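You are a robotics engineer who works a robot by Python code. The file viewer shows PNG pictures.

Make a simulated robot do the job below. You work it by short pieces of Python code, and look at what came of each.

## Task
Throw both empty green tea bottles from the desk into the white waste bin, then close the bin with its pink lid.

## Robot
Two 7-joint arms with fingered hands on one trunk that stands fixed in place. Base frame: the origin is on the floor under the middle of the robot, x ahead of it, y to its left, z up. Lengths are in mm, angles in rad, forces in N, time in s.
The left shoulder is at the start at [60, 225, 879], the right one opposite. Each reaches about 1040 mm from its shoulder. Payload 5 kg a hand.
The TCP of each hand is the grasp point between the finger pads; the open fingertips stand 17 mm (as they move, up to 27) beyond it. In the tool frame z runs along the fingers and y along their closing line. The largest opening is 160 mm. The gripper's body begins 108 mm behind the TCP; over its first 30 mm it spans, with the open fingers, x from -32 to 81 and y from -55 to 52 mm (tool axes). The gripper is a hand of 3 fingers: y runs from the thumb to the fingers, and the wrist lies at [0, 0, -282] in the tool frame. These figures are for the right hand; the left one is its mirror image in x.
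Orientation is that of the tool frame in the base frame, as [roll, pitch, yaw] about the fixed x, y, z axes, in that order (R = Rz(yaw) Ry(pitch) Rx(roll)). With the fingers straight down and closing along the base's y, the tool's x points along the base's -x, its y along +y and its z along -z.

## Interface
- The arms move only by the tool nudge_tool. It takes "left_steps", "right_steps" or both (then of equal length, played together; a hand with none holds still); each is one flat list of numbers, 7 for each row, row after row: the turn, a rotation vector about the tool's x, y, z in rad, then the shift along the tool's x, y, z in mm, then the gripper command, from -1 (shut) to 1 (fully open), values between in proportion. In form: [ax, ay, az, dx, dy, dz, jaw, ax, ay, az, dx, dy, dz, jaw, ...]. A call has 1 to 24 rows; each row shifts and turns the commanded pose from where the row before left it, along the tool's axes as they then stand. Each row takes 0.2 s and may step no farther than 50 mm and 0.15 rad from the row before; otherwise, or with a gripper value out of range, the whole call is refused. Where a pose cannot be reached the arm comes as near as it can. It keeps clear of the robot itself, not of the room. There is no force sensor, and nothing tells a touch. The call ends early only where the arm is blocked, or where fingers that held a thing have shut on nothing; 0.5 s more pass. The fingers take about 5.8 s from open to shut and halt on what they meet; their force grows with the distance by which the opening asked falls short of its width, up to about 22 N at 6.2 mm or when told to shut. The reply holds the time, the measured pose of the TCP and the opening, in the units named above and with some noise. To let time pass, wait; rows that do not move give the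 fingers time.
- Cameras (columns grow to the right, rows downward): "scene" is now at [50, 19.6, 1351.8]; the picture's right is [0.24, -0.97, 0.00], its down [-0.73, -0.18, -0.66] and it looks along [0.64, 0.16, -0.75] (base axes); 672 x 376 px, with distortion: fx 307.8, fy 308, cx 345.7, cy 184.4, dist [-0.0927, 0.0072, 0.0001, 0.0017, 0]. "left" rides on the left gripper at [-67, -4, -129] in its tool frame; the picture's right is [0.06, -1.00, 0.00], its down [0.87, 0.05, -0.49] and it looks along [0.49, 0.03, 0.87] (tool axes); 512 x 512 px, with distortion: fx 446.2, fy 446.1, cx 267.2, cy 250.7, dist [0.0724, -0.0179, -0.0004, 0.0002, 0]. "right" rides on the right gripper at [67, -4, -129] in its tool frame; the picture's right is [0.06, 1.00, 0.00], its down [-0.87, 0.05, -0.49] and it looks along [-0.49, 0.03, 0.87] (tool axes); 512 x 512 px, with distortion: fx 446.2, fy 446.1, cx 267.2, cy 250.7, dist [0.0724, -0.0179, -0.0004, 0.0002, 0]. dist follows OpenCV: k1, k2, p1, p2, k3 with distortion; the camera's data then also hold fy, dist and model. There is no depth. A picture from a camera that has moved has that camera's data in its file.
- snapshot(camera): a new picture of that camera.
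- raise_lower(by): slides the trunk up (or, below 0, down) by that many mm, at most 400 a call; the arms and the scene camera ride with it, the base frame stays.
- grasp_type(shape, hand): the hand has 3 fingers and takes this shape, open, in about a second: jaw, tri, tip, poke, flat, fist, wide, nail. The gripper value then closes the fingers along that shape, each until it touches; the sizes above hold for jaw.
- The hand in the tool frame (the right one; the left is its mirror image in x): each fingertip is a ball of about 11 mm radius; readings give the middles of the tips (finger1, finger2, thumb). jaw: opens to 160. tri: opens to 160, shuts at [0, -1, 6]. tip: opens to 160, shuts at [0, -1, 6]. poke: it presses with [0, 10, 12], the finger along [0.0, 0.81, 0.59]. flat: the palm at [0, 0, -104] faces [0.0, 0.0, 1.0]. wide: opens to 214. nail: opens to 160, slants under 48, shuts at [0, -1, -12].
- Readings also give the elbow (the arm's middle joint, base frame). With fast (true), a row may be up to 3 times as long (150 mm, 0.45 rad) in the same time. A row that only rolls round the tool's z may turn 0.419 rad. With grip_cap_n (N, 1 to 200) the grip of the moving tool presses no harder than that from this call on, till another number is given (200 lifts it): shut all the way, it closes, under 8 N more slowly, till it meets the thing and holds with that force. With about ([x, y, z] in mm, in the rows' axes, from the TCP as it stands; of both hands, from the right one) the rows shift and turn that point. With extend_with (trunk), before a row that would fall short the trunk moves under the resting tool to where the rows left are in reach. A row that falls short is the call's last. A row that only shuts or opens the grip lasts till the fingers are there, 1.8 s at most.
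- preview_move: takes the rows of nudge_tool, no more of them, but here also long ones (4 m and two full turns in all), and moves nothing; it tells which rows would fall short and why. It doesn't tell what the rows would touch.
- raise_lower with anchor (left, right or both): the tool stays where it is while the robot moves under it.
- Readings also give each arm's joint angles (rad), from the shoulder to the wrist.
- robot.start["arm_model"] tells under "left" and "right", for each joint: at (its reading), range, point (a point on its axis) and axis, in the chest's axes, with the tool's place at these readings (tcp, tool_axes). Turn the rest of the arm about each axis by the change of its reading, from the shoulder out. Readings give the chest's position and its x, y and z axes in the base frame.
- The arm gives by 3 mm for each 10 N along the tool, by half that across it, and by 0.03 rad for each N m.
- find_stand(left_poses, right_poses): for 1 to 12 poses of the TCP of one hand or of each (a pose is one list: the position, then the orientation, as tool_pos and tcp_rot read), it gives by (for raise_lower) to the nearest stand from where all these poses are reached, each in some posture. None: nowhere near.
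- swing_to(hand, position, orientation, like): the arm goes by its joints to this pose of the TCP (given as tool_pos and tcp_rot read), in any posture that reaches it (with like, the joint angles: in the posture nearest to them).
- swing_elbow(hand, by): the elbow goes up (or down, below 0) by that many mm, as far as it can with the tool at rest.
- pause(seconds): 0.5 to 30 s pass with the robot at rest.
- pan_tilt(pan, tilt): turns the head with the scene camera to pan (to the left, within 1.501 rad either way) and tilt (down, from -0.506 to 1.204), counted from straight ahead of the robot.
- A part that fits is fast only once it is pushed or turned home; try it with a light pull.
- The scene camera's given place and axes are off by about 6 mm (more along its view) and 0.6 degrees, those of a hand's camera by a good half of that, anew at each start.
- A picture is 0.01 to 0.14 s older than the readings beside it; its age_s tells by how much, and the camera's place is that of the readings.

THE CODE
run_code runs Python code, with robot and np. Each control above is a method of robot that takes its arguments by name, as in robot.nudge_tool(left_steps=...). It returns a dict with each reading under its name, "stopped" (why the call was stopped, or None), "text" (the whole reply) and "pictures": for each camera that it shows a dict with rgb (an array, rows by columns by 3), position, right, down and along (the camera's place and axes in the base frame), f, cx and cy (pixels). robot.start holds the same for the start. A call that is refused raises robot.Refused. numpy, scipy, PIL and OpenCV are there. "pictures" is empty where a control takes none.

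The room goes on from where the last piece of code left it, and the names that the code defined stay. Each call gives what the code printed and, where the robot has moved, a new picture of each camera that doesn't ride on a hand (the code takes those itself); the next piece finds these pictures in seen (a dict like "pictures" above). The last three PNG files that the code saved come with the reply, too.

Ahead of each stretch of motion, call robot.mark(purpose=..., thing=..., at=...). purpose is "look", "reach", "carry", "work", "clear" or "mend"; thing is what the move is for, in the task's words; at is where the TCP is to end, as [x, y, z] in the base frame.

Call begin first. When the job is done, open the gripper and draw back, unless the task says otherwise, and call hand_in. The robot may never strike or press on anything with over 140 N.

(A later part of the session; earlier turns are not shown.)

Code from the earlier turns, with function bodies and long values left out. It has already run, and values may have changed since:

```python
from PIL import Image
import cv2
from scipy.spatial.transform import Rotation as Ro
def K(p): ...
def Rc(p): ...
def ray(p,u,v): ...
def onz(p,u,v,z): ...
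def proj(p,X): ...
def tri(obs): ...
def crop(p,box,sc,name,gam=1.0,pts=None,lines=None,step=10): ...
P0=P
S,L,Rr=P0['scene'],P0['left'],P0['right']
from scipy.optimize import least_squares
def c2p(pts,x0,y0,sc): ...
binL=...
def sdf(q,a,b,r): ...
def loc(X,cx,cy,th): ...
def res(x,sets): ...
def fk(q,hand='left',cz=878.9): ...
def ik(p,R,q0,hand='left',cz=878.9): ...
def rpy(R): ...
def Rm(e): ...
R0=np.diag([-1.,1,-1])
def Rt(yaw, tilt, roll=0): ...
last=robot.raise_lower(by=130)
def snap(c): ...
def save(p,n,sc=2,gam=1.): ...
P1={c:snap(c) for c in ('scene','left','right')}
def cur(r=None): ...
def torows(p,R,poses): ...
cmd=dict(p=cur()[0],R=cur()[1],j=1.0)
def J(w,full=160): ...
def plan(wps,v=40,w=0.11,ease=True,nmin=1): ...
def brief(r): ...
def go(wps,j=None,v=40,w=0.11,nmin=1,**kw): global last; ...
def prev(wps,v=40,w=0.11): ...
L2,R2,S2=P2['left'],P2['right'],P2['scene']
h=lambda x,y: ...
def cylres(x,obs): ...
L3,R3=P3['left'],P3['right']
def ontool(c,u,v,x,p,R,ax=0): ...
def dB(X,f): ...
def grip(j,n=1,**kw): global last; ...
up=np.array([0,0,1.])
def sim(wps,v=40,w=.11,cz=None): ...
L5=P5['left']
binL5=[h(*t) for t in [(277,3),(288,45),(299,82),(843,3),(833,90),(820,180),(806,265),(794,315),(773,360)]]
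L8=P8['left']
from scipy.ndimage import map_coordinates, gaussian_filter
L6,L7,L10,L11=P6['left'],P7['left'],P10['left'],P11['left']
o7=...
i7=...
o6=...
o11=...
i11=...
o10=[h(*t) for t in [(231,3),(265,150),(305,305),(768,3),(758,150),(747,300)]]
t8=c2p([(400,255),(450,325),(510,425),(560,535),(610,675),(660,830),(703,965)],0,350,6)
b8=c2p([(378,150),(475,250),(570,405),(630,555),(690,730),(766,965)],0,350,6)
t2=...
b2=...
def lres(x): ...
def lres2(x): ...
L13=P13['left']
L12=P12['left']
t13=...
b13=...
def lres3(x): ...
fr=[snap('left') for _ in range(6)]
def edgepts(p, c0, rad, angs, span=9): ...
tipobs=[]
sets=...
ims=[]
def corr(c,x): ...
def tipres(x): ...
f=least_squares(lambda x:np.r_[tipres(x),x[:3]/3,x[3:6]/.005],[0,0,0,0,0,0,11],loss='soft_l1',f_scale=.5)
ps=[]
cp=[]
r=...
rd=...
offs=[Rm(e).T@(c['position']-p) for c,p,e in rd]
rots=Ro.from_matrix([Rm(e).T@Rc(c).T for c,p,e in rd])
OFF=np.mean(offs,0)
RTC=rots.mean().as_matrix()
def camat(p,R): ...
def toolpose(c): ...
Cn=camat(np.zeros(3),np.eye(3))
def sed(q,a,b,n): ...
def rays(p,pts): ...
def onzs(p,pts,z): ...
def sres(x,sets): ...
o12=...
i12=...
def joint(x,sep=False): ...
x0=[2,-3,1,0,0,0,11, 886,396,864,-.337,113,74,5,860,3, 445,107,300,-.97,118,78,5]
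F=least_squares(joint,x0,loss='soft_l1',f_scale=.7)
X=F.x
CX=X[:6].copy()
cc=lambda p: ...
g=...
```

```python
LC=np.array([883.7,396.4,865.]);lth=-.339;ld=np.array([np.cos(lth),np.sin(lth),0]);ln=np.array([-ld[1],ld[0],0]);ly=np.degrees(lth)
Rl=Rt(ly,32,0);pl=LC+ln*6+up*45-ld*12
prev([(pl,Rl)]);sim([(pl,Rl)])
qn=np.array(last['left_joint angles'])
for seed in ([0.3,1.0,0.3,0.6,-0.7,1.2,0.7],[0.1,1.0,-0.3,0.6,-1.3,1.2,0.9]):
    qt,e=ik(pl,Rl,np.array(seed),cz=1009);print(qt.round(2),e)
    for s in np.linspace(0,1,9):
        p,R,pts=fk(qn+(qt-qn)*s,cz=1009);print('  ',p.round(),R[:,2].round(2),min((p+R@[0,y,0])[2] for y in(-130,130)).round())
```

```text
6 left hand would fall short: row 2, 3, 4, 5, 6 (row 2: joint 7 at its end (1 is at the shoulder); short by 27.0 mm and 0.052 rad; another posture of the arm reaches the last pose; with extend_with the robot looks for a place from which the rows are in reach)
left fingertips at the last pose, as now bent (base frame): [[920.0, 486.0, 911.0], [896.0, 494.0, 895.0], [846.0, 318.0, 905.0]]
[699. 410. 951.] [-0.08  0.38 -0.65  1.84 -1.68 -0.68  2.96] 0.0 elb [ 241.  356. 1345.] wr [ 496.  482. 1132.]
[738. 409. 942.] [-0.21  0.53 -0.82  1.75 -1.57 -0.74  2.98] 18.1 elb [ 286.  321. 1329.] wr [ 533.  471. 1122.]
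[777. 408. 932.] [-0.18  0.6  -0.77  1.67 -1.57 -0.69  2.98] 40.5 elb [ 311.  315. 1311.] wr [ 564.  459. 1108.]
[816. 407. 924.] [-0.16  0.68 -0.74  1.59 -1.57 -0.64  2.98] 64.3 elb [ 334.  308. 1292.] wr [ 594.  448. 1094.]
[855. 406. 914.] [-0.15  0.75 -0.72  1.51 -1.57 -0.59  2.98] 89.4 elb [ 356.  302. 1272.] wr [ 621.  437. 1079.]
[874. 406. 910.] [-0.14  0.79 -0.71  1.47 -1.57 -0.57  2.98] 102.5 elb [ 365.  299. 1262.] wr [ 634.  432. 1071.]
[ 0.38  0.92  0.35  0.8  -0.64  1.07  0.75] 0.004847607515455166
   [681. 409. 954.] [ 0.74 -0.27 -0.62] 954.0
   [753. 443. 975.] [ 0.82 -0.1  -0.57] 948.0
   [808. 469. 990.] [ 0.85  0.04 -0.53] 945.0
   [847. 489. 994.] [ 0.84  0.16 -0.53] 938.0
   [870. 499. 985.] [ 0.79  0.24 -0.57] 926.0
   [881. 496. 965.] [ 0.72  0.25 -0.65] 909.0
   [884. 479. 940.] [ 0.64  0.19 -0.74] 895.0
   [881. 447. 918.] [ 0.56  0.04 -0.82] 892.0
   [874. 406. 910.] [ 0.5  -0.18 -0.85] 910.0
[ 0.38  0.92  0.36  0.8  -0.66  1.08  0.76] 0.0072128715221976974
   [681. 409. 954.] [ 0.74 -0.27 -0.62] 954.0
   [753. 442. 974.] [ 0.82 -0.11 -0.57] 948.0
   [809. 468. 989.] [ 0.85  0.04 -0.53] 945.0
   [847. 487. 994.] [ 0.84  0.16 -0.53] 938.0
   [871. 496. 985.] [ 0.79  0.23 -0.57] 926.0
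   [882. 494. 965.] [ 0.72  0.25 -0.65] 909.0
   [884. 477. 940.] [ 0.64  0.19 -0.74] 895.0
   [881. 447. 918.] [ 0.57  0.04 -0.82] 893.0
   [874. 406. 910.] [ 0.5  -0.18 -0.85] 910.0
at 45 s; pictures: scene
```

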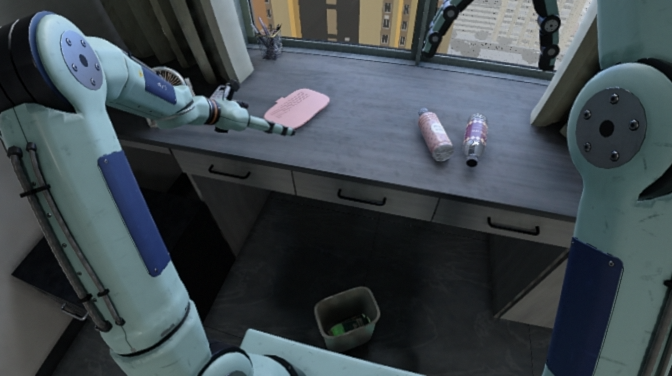

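```python
for nm,t in dict(curtain=(478,170),remote=(432,222),fan=(400,222)).items(): print(nm,onz(P1['scene'],*h(*t),850).round())
Rl=Rt(ly,32,0);pl=LC+ln*6+up*68-ld*28
qt,e=ik(pl,Rl,np.array([0.2,0.9,0.1,0.8,-0.8,1.1,0.8]),cz=1009);print(qt.round(2),e,pl)
for s in np.linspace(0,1,9):
    p,R,pts=fk(qn+(qt-qn)*s,cz=1009);print('  ',p.round(),min((p+R@[0,y,0])[2] for y in(-104,104)).round())
robot.mark(purpose='reach',thing='pink lid',at=(LC+ln*6).round().tolist())
last=robot.swing_to(hand='left',position=pl.tolist(),orientation=rpy(Rl).tolist(),like=qt.tolist());brief(last)
cmd.update(p=pl.copy(),R=Rl)
last=robot.grasp_type(shape='wide',hand='left');brief(last);cmd['j']=1.0
L14=snap('left');save(L14,'left.png')
```

```text
curtain [1008.  692.  850.]
remote [827. 691. 850.]
fan [815. 751. 850.]
[ 0.37  0.85  0.3   0.87 -0.58  1.07  0.73] 0.0025514880143822885 [859.28880995 411.36976287 933.        ]
   [681. 409. 954.] 954.0
   [750. 446. 977.] 956.0
   [801. 478. 994.] 959.0
   [ 835.  501. 1000.] 956.0
   [855. 513. 993.] 946.0
   [864. 511. 975.] 932.0
   [866. 492. 953.] 918.0
   [864. 457. 936.] 916.0
   [859. 411. 933.] 933.0
{'stopped': None, 'time_s': 49.5, 'left_tool_pos': [859.3, 411.2, 931.9], 'left_tcp_rot': [3.141, 0.562, 2.803], 'left_grip_width': 159.9, 'left_shape': 'jaw', 'left_fingertips': [[-14.8, 91.8, 6.8], [15.0, 90.5, 6.6], [0.5, -91.6, 4.5]], 'left_joint angles': [0.367, 0.845, 0.284, 0.874, -0.562, 1.056, 0.733], 'left_elbow': [367.4, 405.3, 1199.0], 'chest position': [1.2, -0.1, 1008.9]}
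{'stopped': None, 'time_s': 50.4, 'left_tool_pos': [859.3, 411.3, 932.1], 'left_tcp_rot': [3.141, 0.562, 2.803], 'left_grip_width': 212.6, 'left_shape': 'wide', 'left_fingertips': [[-14.9, 117.9, -11.0], [14.1, 117.5, -11.2], [-0.8, -118.8, -15.2]], 'left_joint angles': [0.367, 0.845, 0.284, 0.874, -0.562, 1.056, 0.735], 'left_elbow': [367.5, 406.7, 1200.6], 'chest position': [1.1, -0.1, 1008.9]}
at 50 s; pictures: scene, left.png
```

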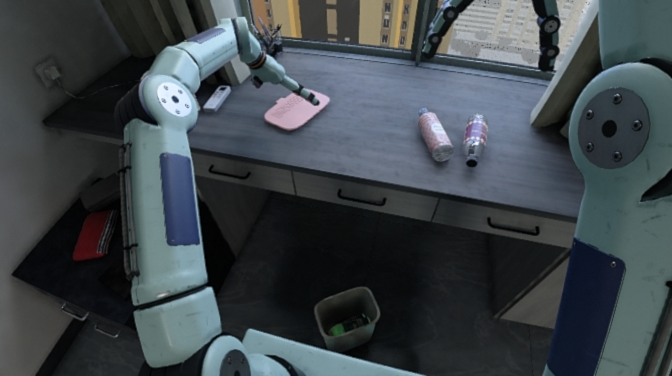

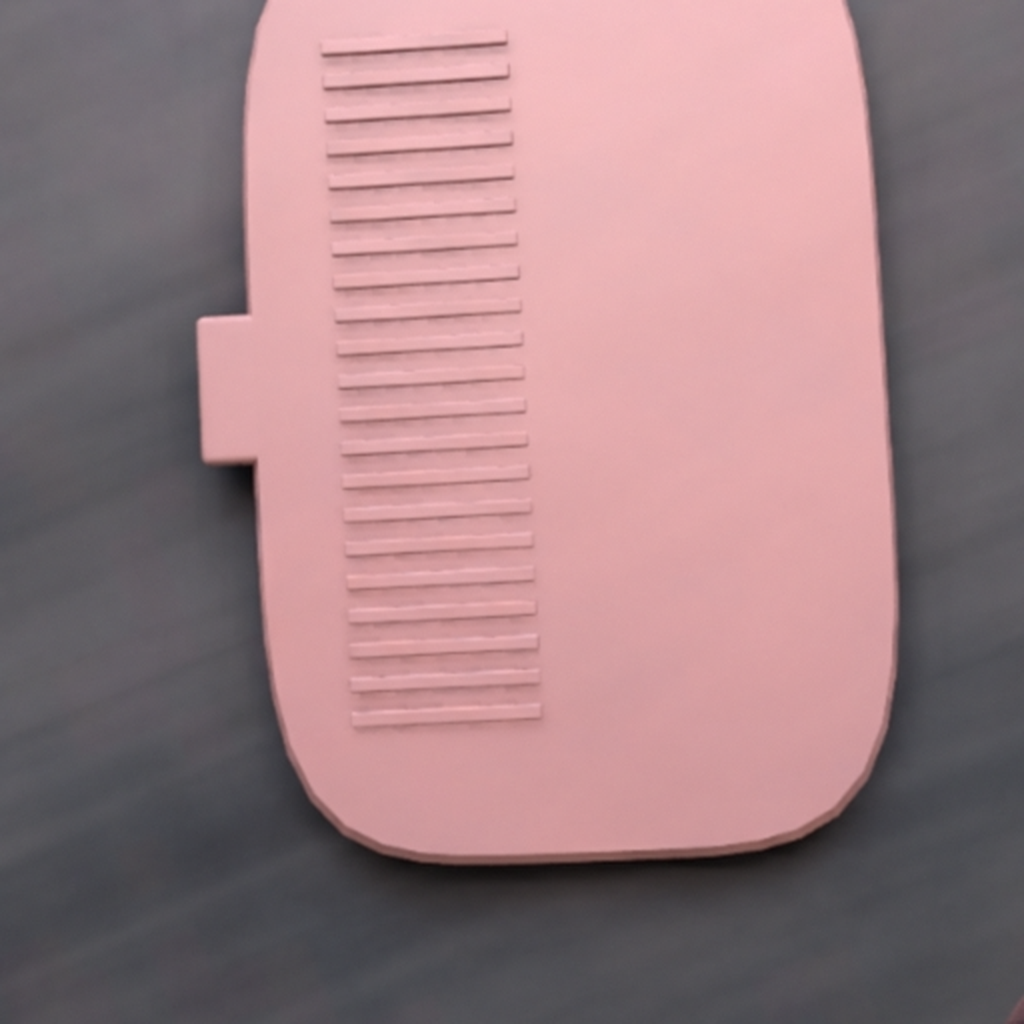

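```python
for nm,a,b,c_ in [('tabn',(200,828),(83,104),(203,462)),('tabf',(167,762),(96,27),(197,318)),('rib1',(414,859),(316,253),(541,716)),('rib2',(334,921),(168,262),(353,725))]:
    Xp,e=tri([(cc(L2),*h(*a)),(cc(L13),*h(*b)),(cc(L14),*h(*c_))]);print(nm,Xp,e,loc(Xp[None],*LC[:2],lth).round(1))
b14=[h(*t) for t in [(268,3),(248,65),(243,140),(246,300),(254,470),(263,630),(275,715),(305,790),(336,831),(380,855),(450,865),(560,863),(700,858),(790,843),(838,817),(870,780),(889,725),(899,620),(893,460),(884,300),(871,130),(858,35)]]
for z in (858,861,864):
    g=least_squares(lambda x:sres([x[0],x[1],z,*x[2:]],[(cc(L14),b14)]),[884,396,-.34,116,77,4.5]);print(z,g.x.round(3),g.fun.std())
go([(LC+ln*5.5+up*24+ld*2,Rt(ly,32,2.5))],j=J(178,214),v=15,nmin=5)
L15=snap('left');save(L15,'left.png')
```

```text
tabn [896.8 483.7 865.4] [0.3, 1.0, 1.2] [[-16.7  86.7]]
tabf [929.2 472.5 864.9] [0.7, 1.1, 1.5] [[17.6 86.9]]
rib1 [809.7 431.6 866.6] [0.8, 0.6, 1.2] [[-81.5   8.6]]
rib2 [824.3 473.4 865.8] [0.5, 0.9, 1.0] [[-81.6  52.9]]
858 [883.623 394.028  -0.343 118.156  78.17    4.453] 0.19424856926911777
861 [883.09  394.218  -0.343 116.544  77.104   4.453] 0.19159953777671437
864 [882.556 394.409  -0.343 114.933  76.038   4.453] 0.18895050628439267
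{'stopped': None, 'time_s': 51.9, 'left_tool_pos': [888.3, 401.7, 888.1], 'left_tcp_rot': [3.094, 0.557, 2.778], 'left_grip_width': 181.6, 'left_shape': 'wide', 'left_fingertips': [[-14.8, 100.0, 1.4], [14.9, 98.9, 0.8], [0.3, -101.0, -1.5]], 'left_joint angles': [0.326, 0.956, 0.251, 0.784, -0.581, 1.012, 0.75], 'left_elbow': [395.2, 391.6, 1162.1], 'chest position': [1.1, -0.1, 1008.9]}
["left joints allow a turn about the tool's z of: [3.84, -2.793]"]
rows 5 err [ 0.9  0.8 -0.9] [-0.003  0.002  0.001]
at 52 s; pictures: scene, left.png
```

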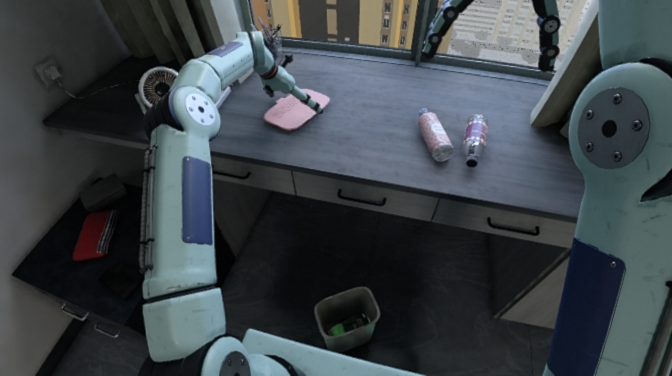

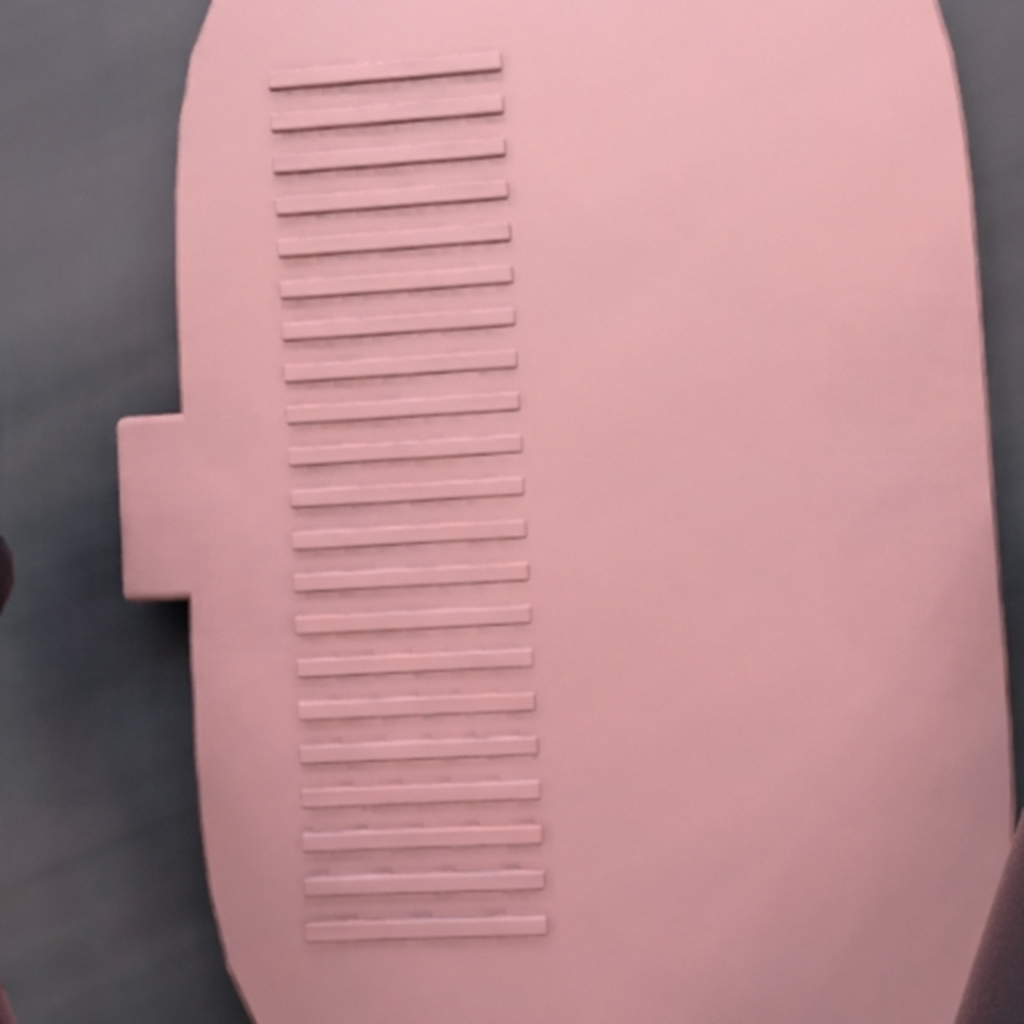

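```python
# lid model points (lid frame, z=0 on top face) from the overhead picture
zt=865.;lc=np.array([883.1,394.2]);lt=-.343
k14=[(203,462),(197,318),(541,716),(353,725),(507,42),(322,54)]
LM=np.c_[loc(onzs(cc(L14),[h(*t) for t in k14],zt),*lc,lt),np.zeros(6)];print(LM.round(1))
LA,LB,LN=116.54,77.1,4.453
def lidpose(c,kp,edge,x0,free=False):
    c=cc(c)
    def T(x): return np.array(x[:3]),Rm([x[4],x[5],x[3]]) if free else Rm([0,0,x[3]])
    def e(x):
        p,R=T(x);out=[(proj(c,p+R@LM[i])[0]-h(*t))*.4 for i,t in kp.items()]
        if edge:
            d=rays(c,[h(*t) for t in edge])@R;o=R.T@(c['position']-p);q=o+d*((-4-o[2])/d[:,2])[:,None];out.append(sed(q,LA,LB,LN))
        return np.concatenate(out)
    f=least_squares(e,list(x0)+([0,0] if free else []));return f.x,round(f.fun.std(),2)
k15=dict(enumerate([(124,599),(117,418),(547,932),(307,942),(501,68),(270,89)]))
e15=[(212,3),(192,50),(178,140),(176,260),(182,400),(190,610),(197,790),(212,905),(230,975),(940,3),(960,95),(974,210),(988,400),(1002,620),(1014,800)]
print(lidpose(L15,k15,e15,[883,394,865,-.34]));print(lidpose(L15,k15,e15,[883,394,865,-.34],True))
print(toolpose(L15)[0],toolpose(L14)[0],cmd['p'])
```

```text
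[[-17.1  87.8   0. ]
 [ 17.9  87.8   0. ]
 [-81.4   9.5   0. ]
 [-81.5  54.1   0. ]
 [ 80.1   9.4   0. ]
 [ 80.2  54.3   0. ]]
(array([882.34834602, 395.21501597, 864.6769614 ,  -0.34059491]), np.float64(0.29))
(array([882.01768826, 395.09993833, 864.48658515,  -0.34230911,   0.00754693,  -0.00527113]), np.float64(0.27))
[887.31564324 402.11692723 889.26820734] [859.51828685 411.61620787 933.74651497] [887.4151683 400.9218939 889.       ]
at 52 s; pictures: none, as the robot has not moved
```

```python
LC=np.array([882.5,394.8,864.6]);lth=-.341;ld=np.array([np.cos(lth),np.sin(lth),0]);ln=np.array([-ld[1],ld[0],0]);ly=np.degrees(lth)
pg=LC+ln*5.4+ld*4;pg[2]=870.5;Rg=Rt(ly,32,2.8)
robot.mark(purpose='reach',thing='pink lid',at=pg.round().tolist())
go([(pg,Rg)],v=10)
grip(J(155,214),1,grip_cap_n=6)
def tips():
    p,R=cur();return (p+np.array(last['left_fingertips'])@R.T).round(1)
print(tips())
L16=snap('left');save(L16,'left.png')
```

```text
{'stopped': None, 'time_s': 52.9, 'left_tool_pos': [888.7, 398.9, 870.3], 'left_tcp_rot': [3.082, 0.558, 2.77], 'left_grip_width': 176.5, 'left_shape': 'wide', 'left_fingertips': [[-14.8, 100.0, 1.4], [14.9, 98.9, 0.8], [0.7, -101.2, 0.0]], 'left_joint angles': [0.332, 0.958, 0.246, 0.836, -0.574, 0.937, 0.785], 'left_elbow': [396.2, 389.8, 1160.2], 'chest position': [1.2, -0.1, 1008.9]}
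["left joints allow a turn about the tool's z of: [3.84, -2.793]"]
rows 3 err [ 0.6  0.3 -0.2] [ 0.001 -0.001  0.001]
{'stopped': None, 'time_s': 54.6, 'left_tool_pos': [887.3, 398.5, 870.5], 'left_tcp_rot': [3.084, 0.556, 2.771], 'left_grip_width': 156.7, 'left_shape': 'wide', 'left_fingertips': [[-15.0, 81.1, 7.3], [15.0, 89.6, 5.3], [-0.8, -94.1, 5.3]], 'left_joint angles': [0.333, 0.96, 0.25, 0.833, -0.572, 0.942, 0.778], 'left_elbow': [393.8, 393.5, 1162.3], 'chest position': [1.0, -0.1, 1008.9]}
["left joints allow a turn about the tool's z of: [3.84, -2.793]"]
[[929.9 469.2 876.2]
 [908.  486.8 862.5]
 [859.3 308.9 861.8]]
at 55 s; pictures: scene, left.png
```

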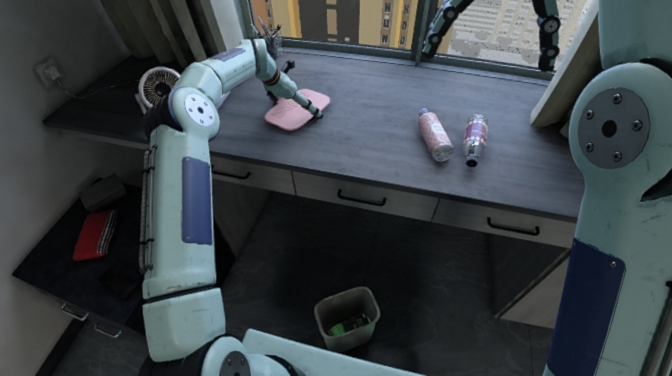

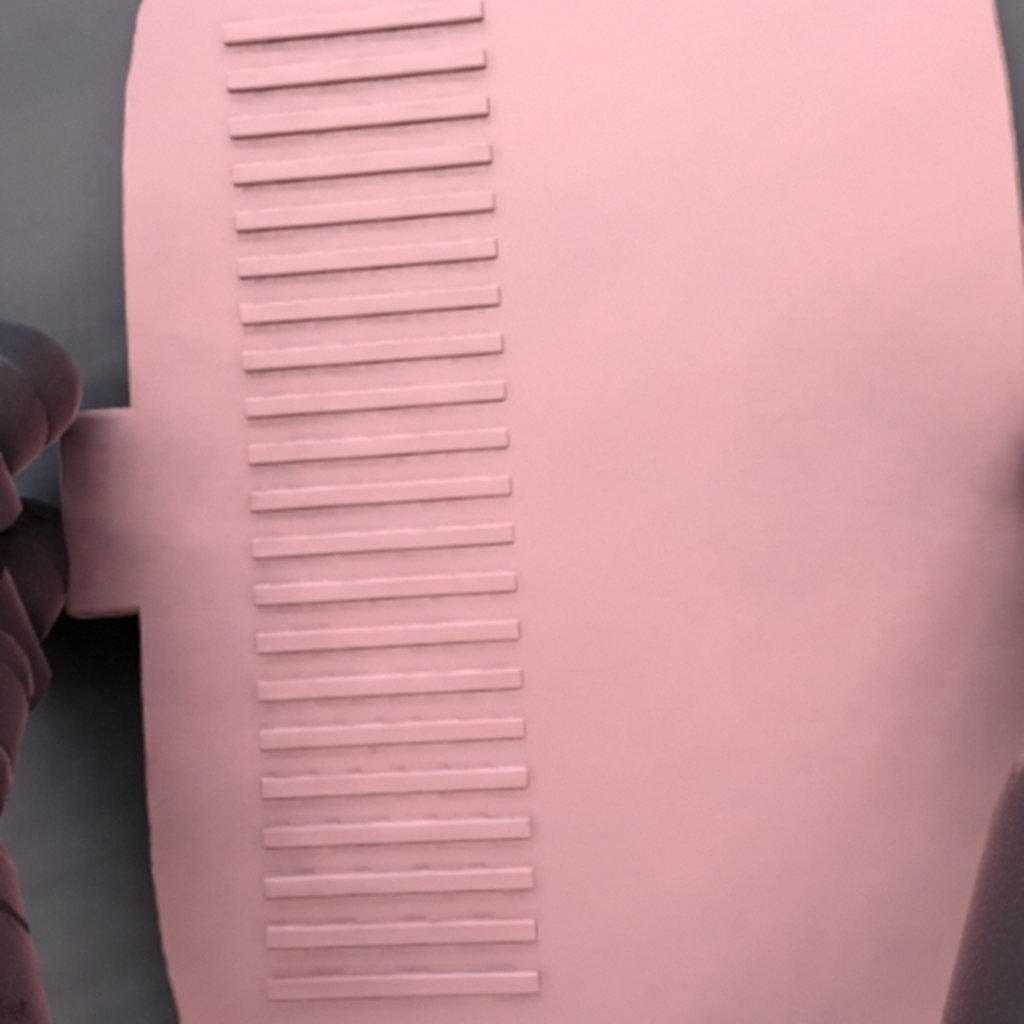

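```python
k16={0:(69,612),1:(60,412),2:(539,992),3:(269,1000),4:(483,21),5:(225,44)}
print(lidpose(L16,k16,[(141,3),(126,90),(122,200),(130,400),(140,620),(151,850),(162,950),(997,3),(1015,130)],[883,394,865,-.34],True))
ps=np.array([765,376,870.5])
robot.mark(purpose='carry',thing='pink lid',at=ps.tolist())
go([(ps,Rg)],v=16)
print(tips())
L17=snap('left');save(L17,'left.png')
```

```text
(array([881.51859494, 392.22080727, 863.87735211,  -0.33735941,  -0.00078759,   0.00283262]), np.float64(0.41))
{'stopped': None, 'time_s': 56.8, 'left_tool_pos': [765.4, 376.2, 869.6], 'left_tcp_rot': [3.087, 0.563, 2.775], 'left_grip_width': 156.3, 'left_shape': 'wide', 'left_fingertips': [[-14.8, 81.5, 7.7], [15.0, 89.6, 5.3], [0.4, -91.6, 5.1]], 'left_joint angles': [0.405, 0.606, 0.227, 1.529, -0.48, 0.541, 0.991], 'left_elbow': [301.7, 420.3, 1270.4], 'chest position': [1.0, -0.2, 1008.9]}
["left joints allow a turn about the tool's z of: [4.363, -3.316]"]
rows 9 err [ 0.4  0.2 -0.9] [-0.004 -0.004  0.003]
[[808.  447.5 874.8]
 [785.9 464.5 861.3]
 [737.4 289.3 860.9]]
at 57 s; pictures: scene, left.png
```

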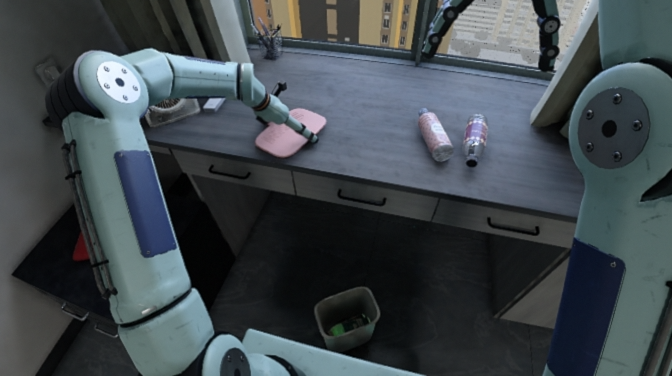

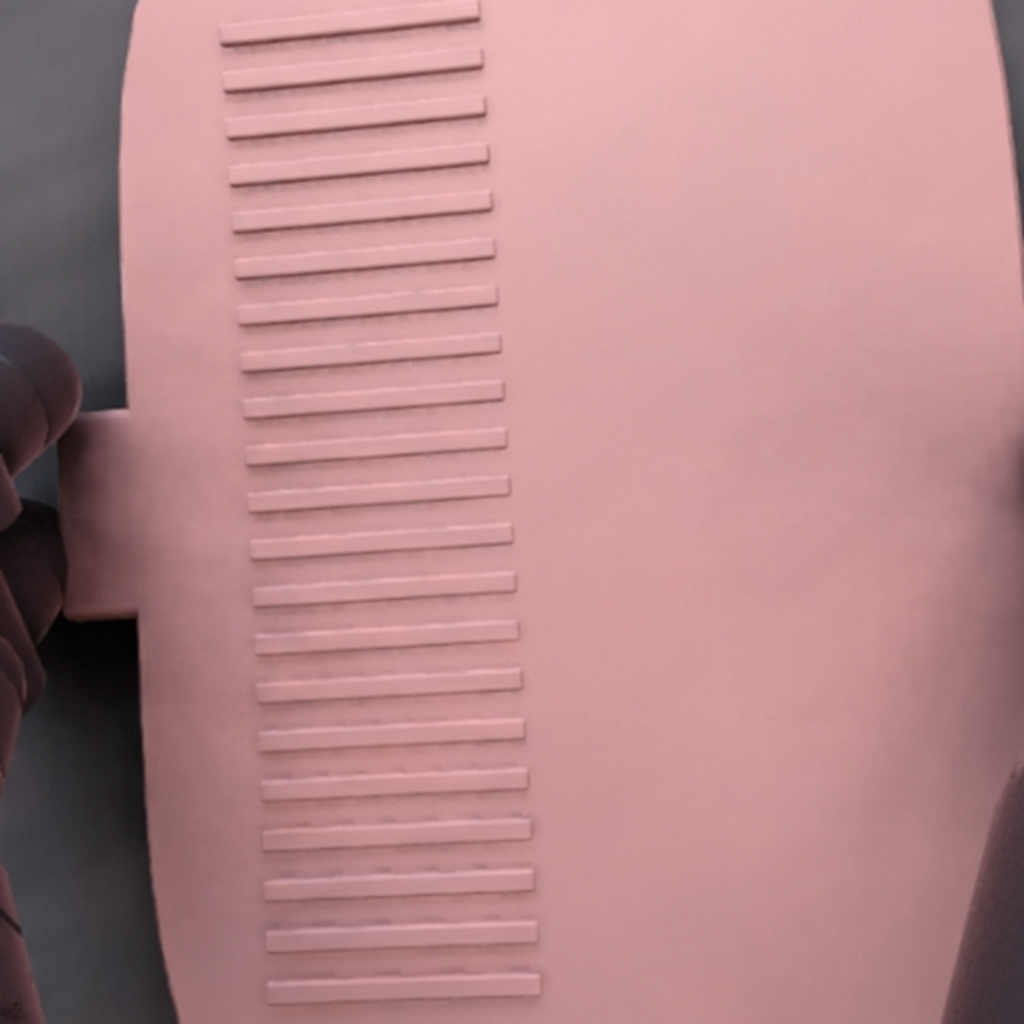

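```python
k17={0:(66,614),1:(57,413),2:(541,994),3:(268,1003),4:(480,21),5:(221,45)}
x,e=lidpose(L17,k17,[(137,3),(122,90),(119,200),(127,400),(137,620),(149,850),(161,950),(993,3),(1012,130)],[760,372,865,-.34]);print(x,e)
LC=np.array([x[0],x[1],864.]);lth=x[3];ld=np.array([np.cos(lth),np.sin(lth),0]);ln=np.array([-ld[1],ld[0],0]);ly=np.degrees(lth)
pg=LC+ln*6.3+ld*0.4;pg[2]=867;Rg=Rt(ly,0,0.2);print(pg)
prev([(pg,Rg)])
robot.mark(purpose='reach',thing='pink lid',at=pg.round().tolist())
grip(J(175,214))
go([(pg,Rg)],w=.1)
print(tips())
L18=snap('left');save(L18,'left.png',gam=.8)
```

```text
[759.1282142  369.1735583  864.17591637  -0.33143238] 0.44
[761.55645114 375.00053568 867.        ]
7 every row is in reach
left fingertips at the last pose, as now bent (base frame): [[802.0, 447.0, 859.0], [777.0, 465.0, 861.0], [732.0, 288.0, 862.0]]
{'stopped': None, 'time_s': 58.6, 'left_tool_pos': [764.1, 376.0, 868.8], 'left_tcp_rot': [3.084, 0.557, 2.771], 'left_grip_width': 174.2, 'left_shape': 'wide', 'left_fingertips': [[-15.4, 97.5, 2.6], [14.4, 98.1, 2.7], [-0.5, -100.8, 1.1]], 'left_joint angles': [0.403, 0.607, 0.223, 1.529, -0.483, 0.541, 0.993], 'left_elbow': [303.3, 419.0, 1266.2], 'chest position': [1.1, -0.1, 1008.9]}
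["left joints allow a turn about the tool's z of: [4.363, -3.316]"]
{'stopped': None, 'time_s': 60.5, 'left_tool_pos': [761.8, 375.2, 868.8], 'left_tcp_rot': [3.139, 0.004, 2.81], 'left_grip_width': 174.3, 'left_shape': 'wide', 'left_fingertips': [[-15.4, 97.5, 2.6], [14.4, 98.1, 2.7], [-0.5, -100.8, 1.1]], 'left_joint angles': [0.119, 0.96, -0.035, 0.764, -0.817, 1.642, 0.665], 'left_elbow': [409.6, 334.2, 1182.5], 'chest position': [0.9, 0.0, 1008.9]}
["left joints allow a turn about the tool's z of: [3.665, -2.443]"]
rows 7 err [0.2 0.2 1.8] [-0.002 -0.003 -0.   ]
[[808.1 462.4 866.5]
 [780.1 472.6 866.3]
 [729.5 279.7 867.4]]
at 61 s; pictures: scene, left.png
```

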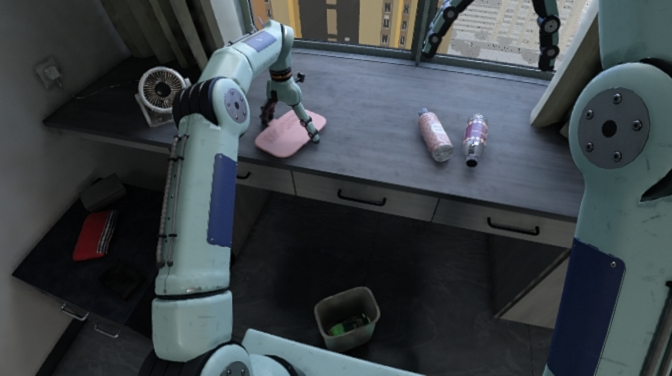

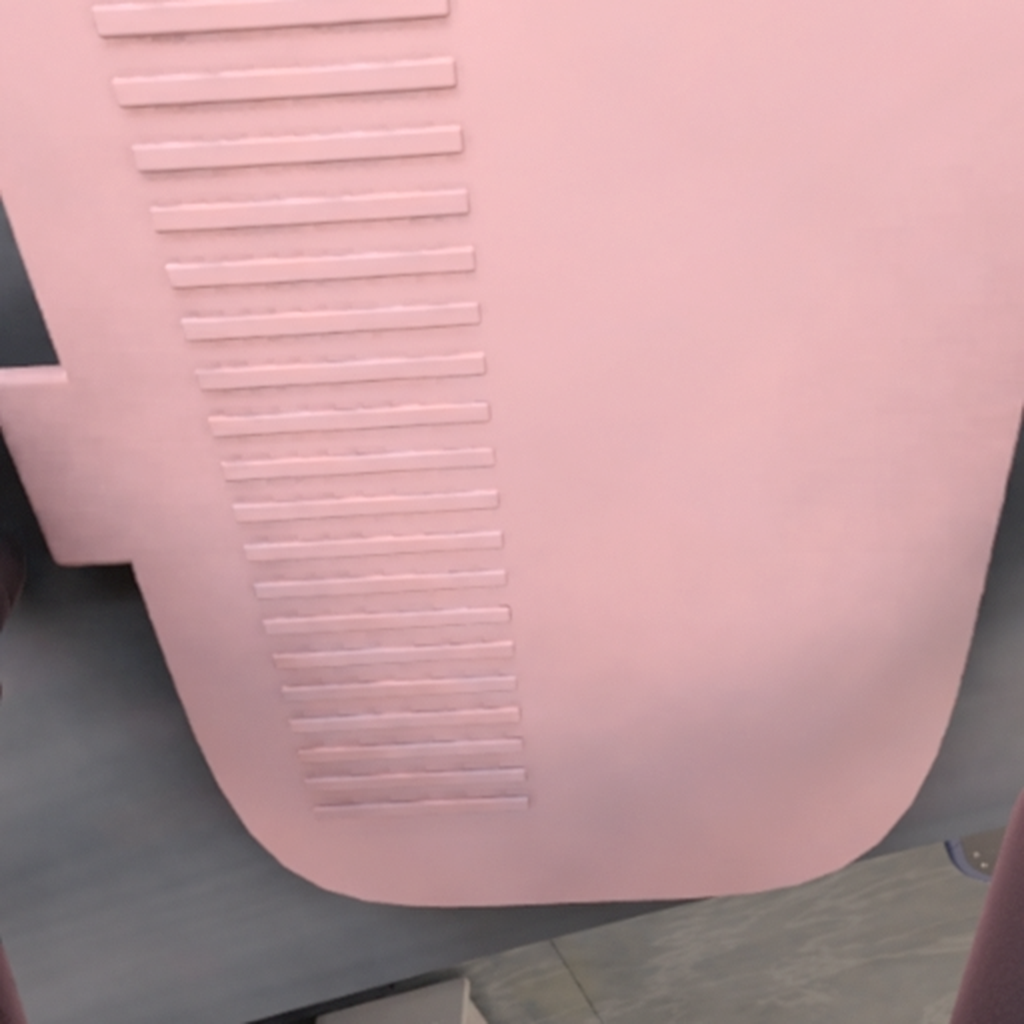

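```python
k18={0:(57,564),2:(529,807),3:(316,814)}
e18=[(2,200),(30,283),(58,362),(135,575),(175,685),(215,780),(250,835),(283,867),(330,892),(380,904),(450,907),(560,904),(680,899),(770,891),(830,874),(880,844),(912,806),(937,755),(962,675),(990,555),(1020,420)]
def intool(c,x):
    p,R=toolpose(c);Rl=Rm([x[4],x[5],x[3]]) if len(x)>4 else Rm([0,0,x[3]])
    return R.T@(x[:3]-p),R.T@Rl
for fr_ in (False,True):
    x,e=lidpose(L18,k18,e18,[760,372,865,-.34],fr_);t,Rl_=intool(L18,x);print(x.round(3),e,t.round(1),Ro.from_matrix(R0@Rl_).as_rotvec().round(3))
print(toolpose(L18)[0])
for z in (845,850,855): print(z,[onz(cc(L18),*h(*t),z)[0].round(1) for t in [(250,1021),(460,964),(690,903),(940,841)]])
```

```text
[758.64  370.439 864.399  -0.338] 0.46 [ 0.7 -5.9  3.1] [-0.001  0.004 -0.007]
[760.206 370.715 863.293  -0.326  -0.004   0.019] 0.26 [-0.7 -5.1  4.2] [-0.005  0.023  0.005]
[761.16183788 375.7837788  867.47575951]
845 [np.float64(619.3), np.float64(618.5), np.float64(618.3), np.float64(618.1)]
850 [np.float64(625.9), np.float64(625.1), np.float64(625.0), np.float64(624.8)]
855 [np.float64(632.5), np.float64(631.8), np.float64(631.6), np.float64(631.4)]
at 61 s; pictures: none, as the robot has not moved
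```

```python
pg2=pg.copy();pg2[2]=865.0
go([(pg2,Rg)])
grip(-1,1,grip_cap_n=14);print(tips())
L19=snap('left');save(L19,'a.png',gam=.8)
ft=np.array(last['left_fingertips'])
if 156<last['left_grip_width']<168 and abs(ft[0,1]-ft[1,1])<4:
    robot.mark(purpose='carry',thing='pink lid',at=[447,111,307])
    go([(pg2+up*35,Rg)],v=8);print(tips())
    L20=snap('left');save(L20,'left.png',gam=.8)
```

```text
{'stopped': None, 'time_s': 61.2, 'left_tool_pos': [761.7, 375.3, 863.9], 'left_tcp_rot': [3.139, 0.004, 2.81], 'left_grip_width': 174.3, 'left_shape': 'wide', 'left_fingertips': [[-15.4, 97.5, 2.6], [14.4, 98.1, 2.7], [-0.5, -100.8, 1.1]], 'left_joint angles': [0.12, 0.963, -0.035, 0.768, -0.813, 1.634, 0.668], 'left_elbow': [410.4, 332.6, 1181.6], 'chest position': [1.1, -0.1, 1008.9]}
["left joints allow a turn about the tool's z of: [3.665, -2.443]"]
rows 2 err [ 0.1  0.3 -1.1] [-0.002 -0.003 -0.   ]
{'stopped': None, 'time_s': 62.9, 'left_tool_pos': [761.5, 375.4, 865.9], 'left_tcp_rot': [3.139, 0.006, 2.81], 'left_grip_width': 158.9, 'left_shape': 'wide', 'left_fingertips': [[-15.1, 88.5, 6.6], [15.1, 88.2, 6.1], [0.0, -93.1, 5.3]], 'left_joint angles': [0.12, 0.962, -0.035, 0.768, -0.813, 1.635, 0.667], 'left_elbow': [409.2, 332.3, 1182.2], 'chest position': [0.9, -0.2, 1008.9]}
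["left joints allow a turn about the tool's z of: [3.665, -2.443]"]
[[804.6 454.2 859.6]
 [776.  463.7 859.9]
 [731.2 287.4 860.4]]
{'stopped': None, 'time_s': 64.4, 'left_tool_pos': [762.8, 374.9, 900.9], 'left_tcp_rot': [3.139, 0.004, 2.81], 'left_grip_width': 159.0, 'left_shape': 'wide', 'left_fingertips': [[-15.1, 88.5, 6.6], [15.1, 88.2, 6.1], [0.5, -92.3, 5.3]], 'left_joint angles': [0.096, 0.955, -0.058, 0.689, -0.84, 1.747, 0.6], 'left_elbow': [408.3, 328.6, 1184.6], 'chest position': [1.1, -0.1, 1008.9]}
["left joints allow a turn about the tool's z of: [3.665, -2.618]"]
rows 6 err [ 1.2 -0.1  0.9] [-0.002 -0.003 -0.   ]
[[805.9 453.7 894.6]
 [777.3 463.2 895. ]
 [732.3 287.8 895.4]]
at 64 s; pictures: scene, a.png, left.png
```

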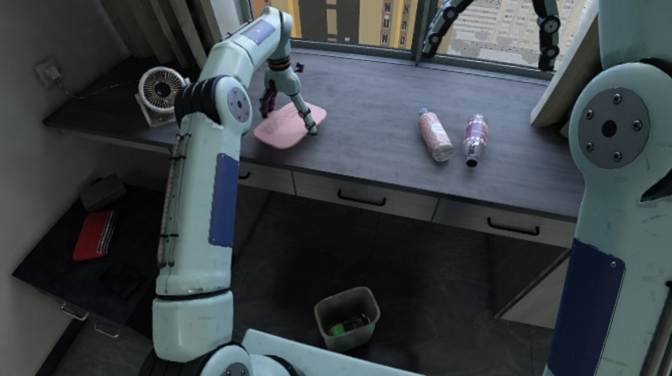

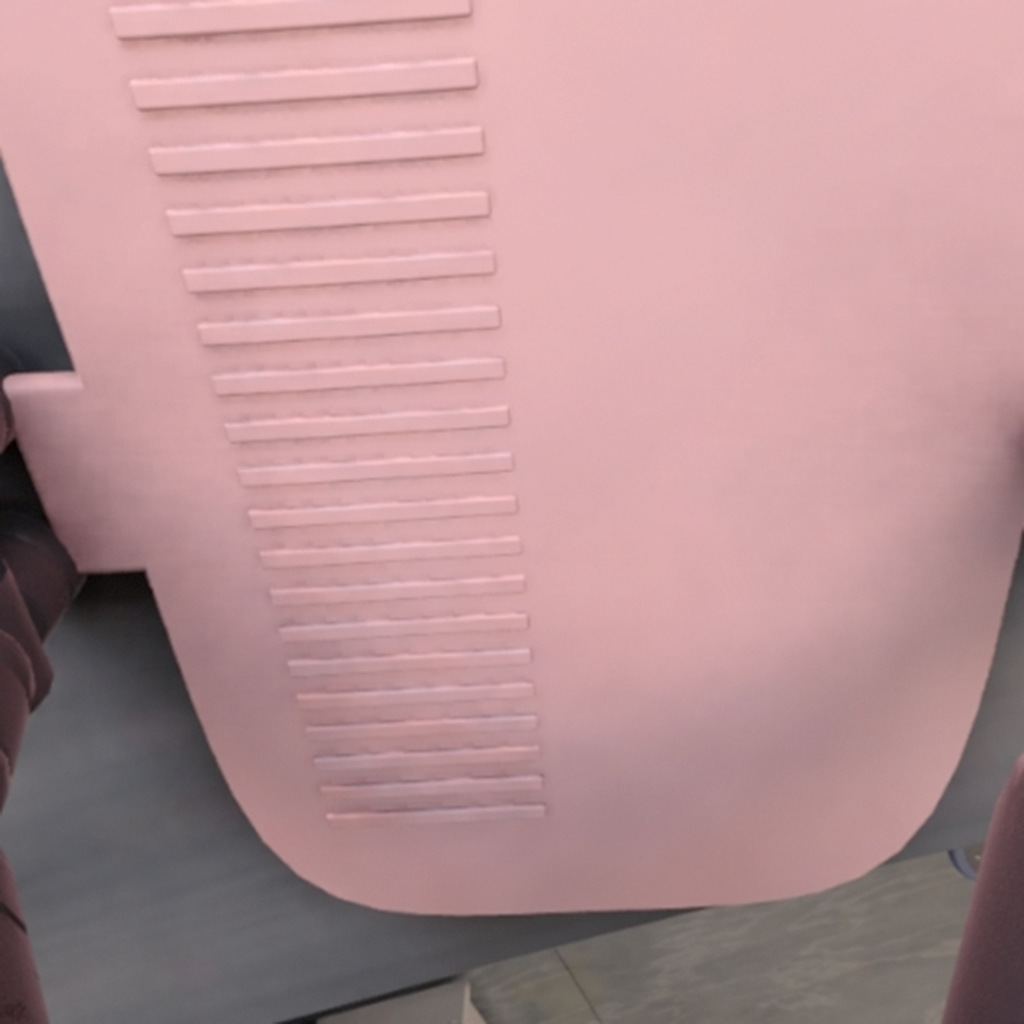

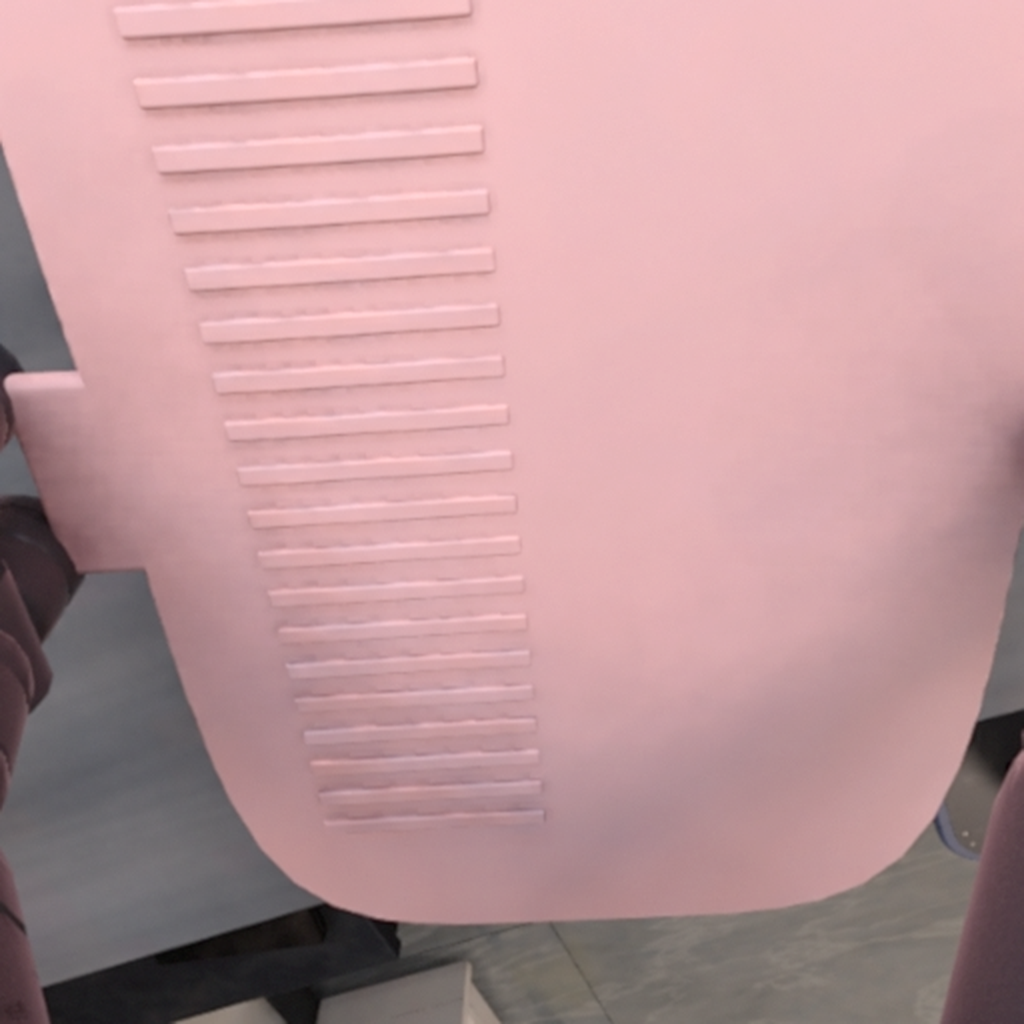

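```python
BC=np.array([441.9,107.4,300.3]);bth=-.972;bd=np.array([np.cos(bth),np.sin(bth),0]);bn=np.array([-bd[1],bd[0],0]);by=np.degrees(bth)
pb=BC+bn*7.5;Rb=Rt(by,0,0)
W=[([590,300,912],Rt(-30,0,0)),([455,225,895],Rt(-41,0,0)),([432,165,740],Rt(-50,0,0)),([440,120,520],Rb),(pb+up*70,Rb)]
sim(W,v=36);prev(W,v=36)
```

```text
[745. 369. 903.] [ 0.09  0.88 -0.04  0.84 -0.82  1.66  0.65] 0.0 elb [ 392.  332. 1212.] wr [ 745.  368. 1184.]
[712. 355. 907.] [ 0.08  0.75 -0.02  1.08 -0.8   1.54  0.73] 0.0 elb [ 362.  340. 1251.] wr [ 712.  355. 1188.]
[679. 342. 909.] [ 0.07  0.66 -0.01  1.26 -0.78  1.44  0.78] 0.0 elb [ 335.  344. 1279.] wr [ 679.  341. 1191.]
[647. 327. 911.] [ 0.06  0.57  0.    1.42 -0.77  1.37  0.83] 0.0 elb [ 309.  347. 1302.] wr [ 647.  327. 1193.]
[615. 312. 912.] [ 0.05  0.5   0.02  1.56 -0.77  1.3   0.87] 0.0 elb [ 285.  349. 1320.] wr [ 615.  312. 1194.]
[583. 297. 912.] [ 0.03  0.43  0.03  1.69 -0.76  1.25  0.9 ] 0.0 elb [ 262.  349. 1336.] wr [ 583.  297. 1194.]
[547. 280. 911.] [ 0.01  0.36  0.04  1.83 -0.76  1.19  0.94] 0.0 elb [ 236.  350. 1350.] wr [ 547.  280. 1192.]
[509. 262. 907.] [-0.01  0.29  0.06  1.96 -0.76  1.13  0.98] 0.0 elb [ 211.  350. 1362.] wr [ 509.  262. 1189.]
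[477. 244. 902.] [-0.03  0.24  0.08  2.07 -0.76  1.08  1.03] 0.0 elb [ 192.  349. 1369.] wr [ 477.  244. 1184.]
[457. 228. 896.] [-0.05  0.22  0.1   2.14 -0.76  1.04  1.06] 0.0 elb [ 184.  347. 1373.] wr [ 457.  228. 1178.]
[448. 213. 883.] [-0.07  0.24  0.11  2.19 -0.77  0.99  1.1 ] 0.0 elb [ 191.  343. 1372.] wr [ 448.  213. 1165.]
[442. 199. 854.] [-0.08  0.29  0.1   2.24 -0.79  0.9   1.17] 0.0 elb [ 209.  338. 1366.] wr [ 442.  199. 1135.]
[436. 186. 815.] [-0.1   0.37  0.08  2.28 -0.83  0.77  1.28] 0.0 elb [ 238.  328. 1356.] wr [ 436.  186. 1097.]
[433. 174. 774.] [-0.13  0.46  0.04  2.31 -0.9   0.65  1.4 ] 0.0 elb [ 272.  314. 1341.] wr [ 433.  174. 1056.]
[432. 164. 737.] [-0.17  0.56 -0.01  2.32 -0.97  0.54  1.51] 0.0 elb [ 303.  295. 1323.] wr [ 432.  164. 1019.]
[432. 155. 703.] [-0.22  0.66 -0.08  2.31 -1.03  0.43  1.62] 0.0 elb [ 330.  271. 1305.] wr [432. 155. 985.]
[433. 146. 669.] [-0.28  0.76 -0.16  2.29 -1.08  0.33  1.73] 0.0 elb [ 355.  241. 1284.] wr [433. 146. 951.]
[435. 138. 634.] [-0.35  0.87 -0.24  2.26 -1.11  0.21  1.83] 0.0 elb [ 375.  205. 1260.] wr [435. 138. 916.]
[436. 131. 599.] [-0.42  0.99 -0.33  2.22 -1.09  0.09  1.9 ] 0.0 elb [ 391.  165. 1232.] wr [436. 131. 881.]
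[438. 125. 564.] [-0.47  1.11 -0.4   2.17 -1.04 -0.02  1.94] 0.0 elb [ 402.  128. 1200.] wr [438. 125. 846.]
[440. 121. 529.] [-0.49  1.22 -0.44  2.11 -0.99 -0.11  1.95] 0.0 elb [ 411.  100. 1165.] wr [439. 121. 811.]
[441. 118. 494.] [-0.5   1.33 -0.46  2.05 -0.94 -0.17  1.96] 0.0 elb [ 417.   81. 1129.] wr [441. 118. 776.]
[443. 115. 459.] [-0.49  1.42 -0.47  1.98 -0.9  -0.21  1.97] 0.0 elb [ 422.   68. 1092.] wr [443. 115. 741.]
[445. 113. 424.] [-0.48  1.51 -0.47  1.9  -0.87 -0.22  1.97] 0.0 elb [ 426.   62. 1057.] wr [445. 113. 705.]
[447. 112. 388.] [-0.45  1.6  -0.47  1.82 -0.86 -0.23  1.98] 0.0 elb [ 428.   60. 1021.] wr [447. 112. 670.]
[448. 112. 370.] [-0.43  1.64 -0.47  1.77 -0.86 -0.22  1.98] 0.0 elb [ 429.   62. 1003.] wr [448. 112. 652.]
26 every row is in reach
left fingertips at the last pose, as now bent (base frame): [[530.0, 149.0, 363.0], [512.0, 173.0, 364.0], [372.0, 59.0, 365.0]]
at 64 s; pictures: scene
```

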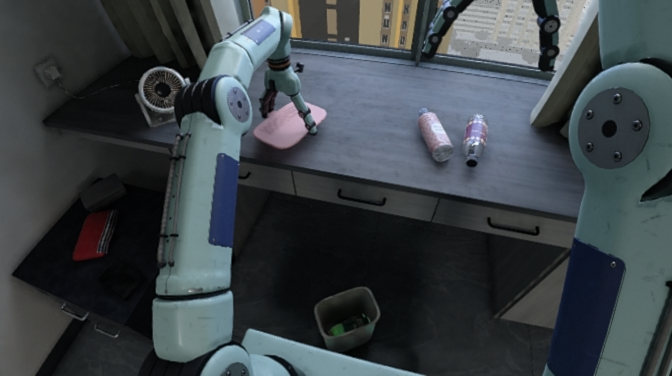

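```python
W[-1]=(pb+up*50,Rb)
robot.mark(purpose='carry',thing='pink lid',at=(pb+up*6).round().tolist())
go(W,v=34);print(tips())
P21={c:snap(c) for c in ('left','scene')};L21=P21['left'];save(L21,'left.png',gam=.6);crop(P21['scene'],(290,250,410,370),8,'a.png',step=20,gam=.55)
```

```text
{'stopped': None, 'time_s': 71.1, 'left_tool_pos': [447.6, 111.9, 349.9], 'left_tcp_rot': [-3.138, 0.0, 2.173], 'left_grip_width': 158.1, 'left_shape': 'wide', 'left_fingertips': [[-15.1, 88.5, 6.6], [15.1, 88.2, 6.1], [-0.4, -92.4, 5.0]], 'left_joint angles': [-0.454, 1.705, -0.508, 1.721, -0.949, -0.269, 2.14], 'left_elbow': [420.6, 47.5, 983.5], 'chest position': [0.4, 0.4, 1008.5]}
["left joints allow a turn about the tool's z of: [5.934, -3.665]"]
rows 28 err [-0.5  0.3 -0.4] [-0.002  0.003  0.003]
[[529.1 149.6 343. ]
 [511.7 174.3 343.5]
 [371.7  59.2 345.2]]
at 71 s; pictures: scene, left.png, a.png
```

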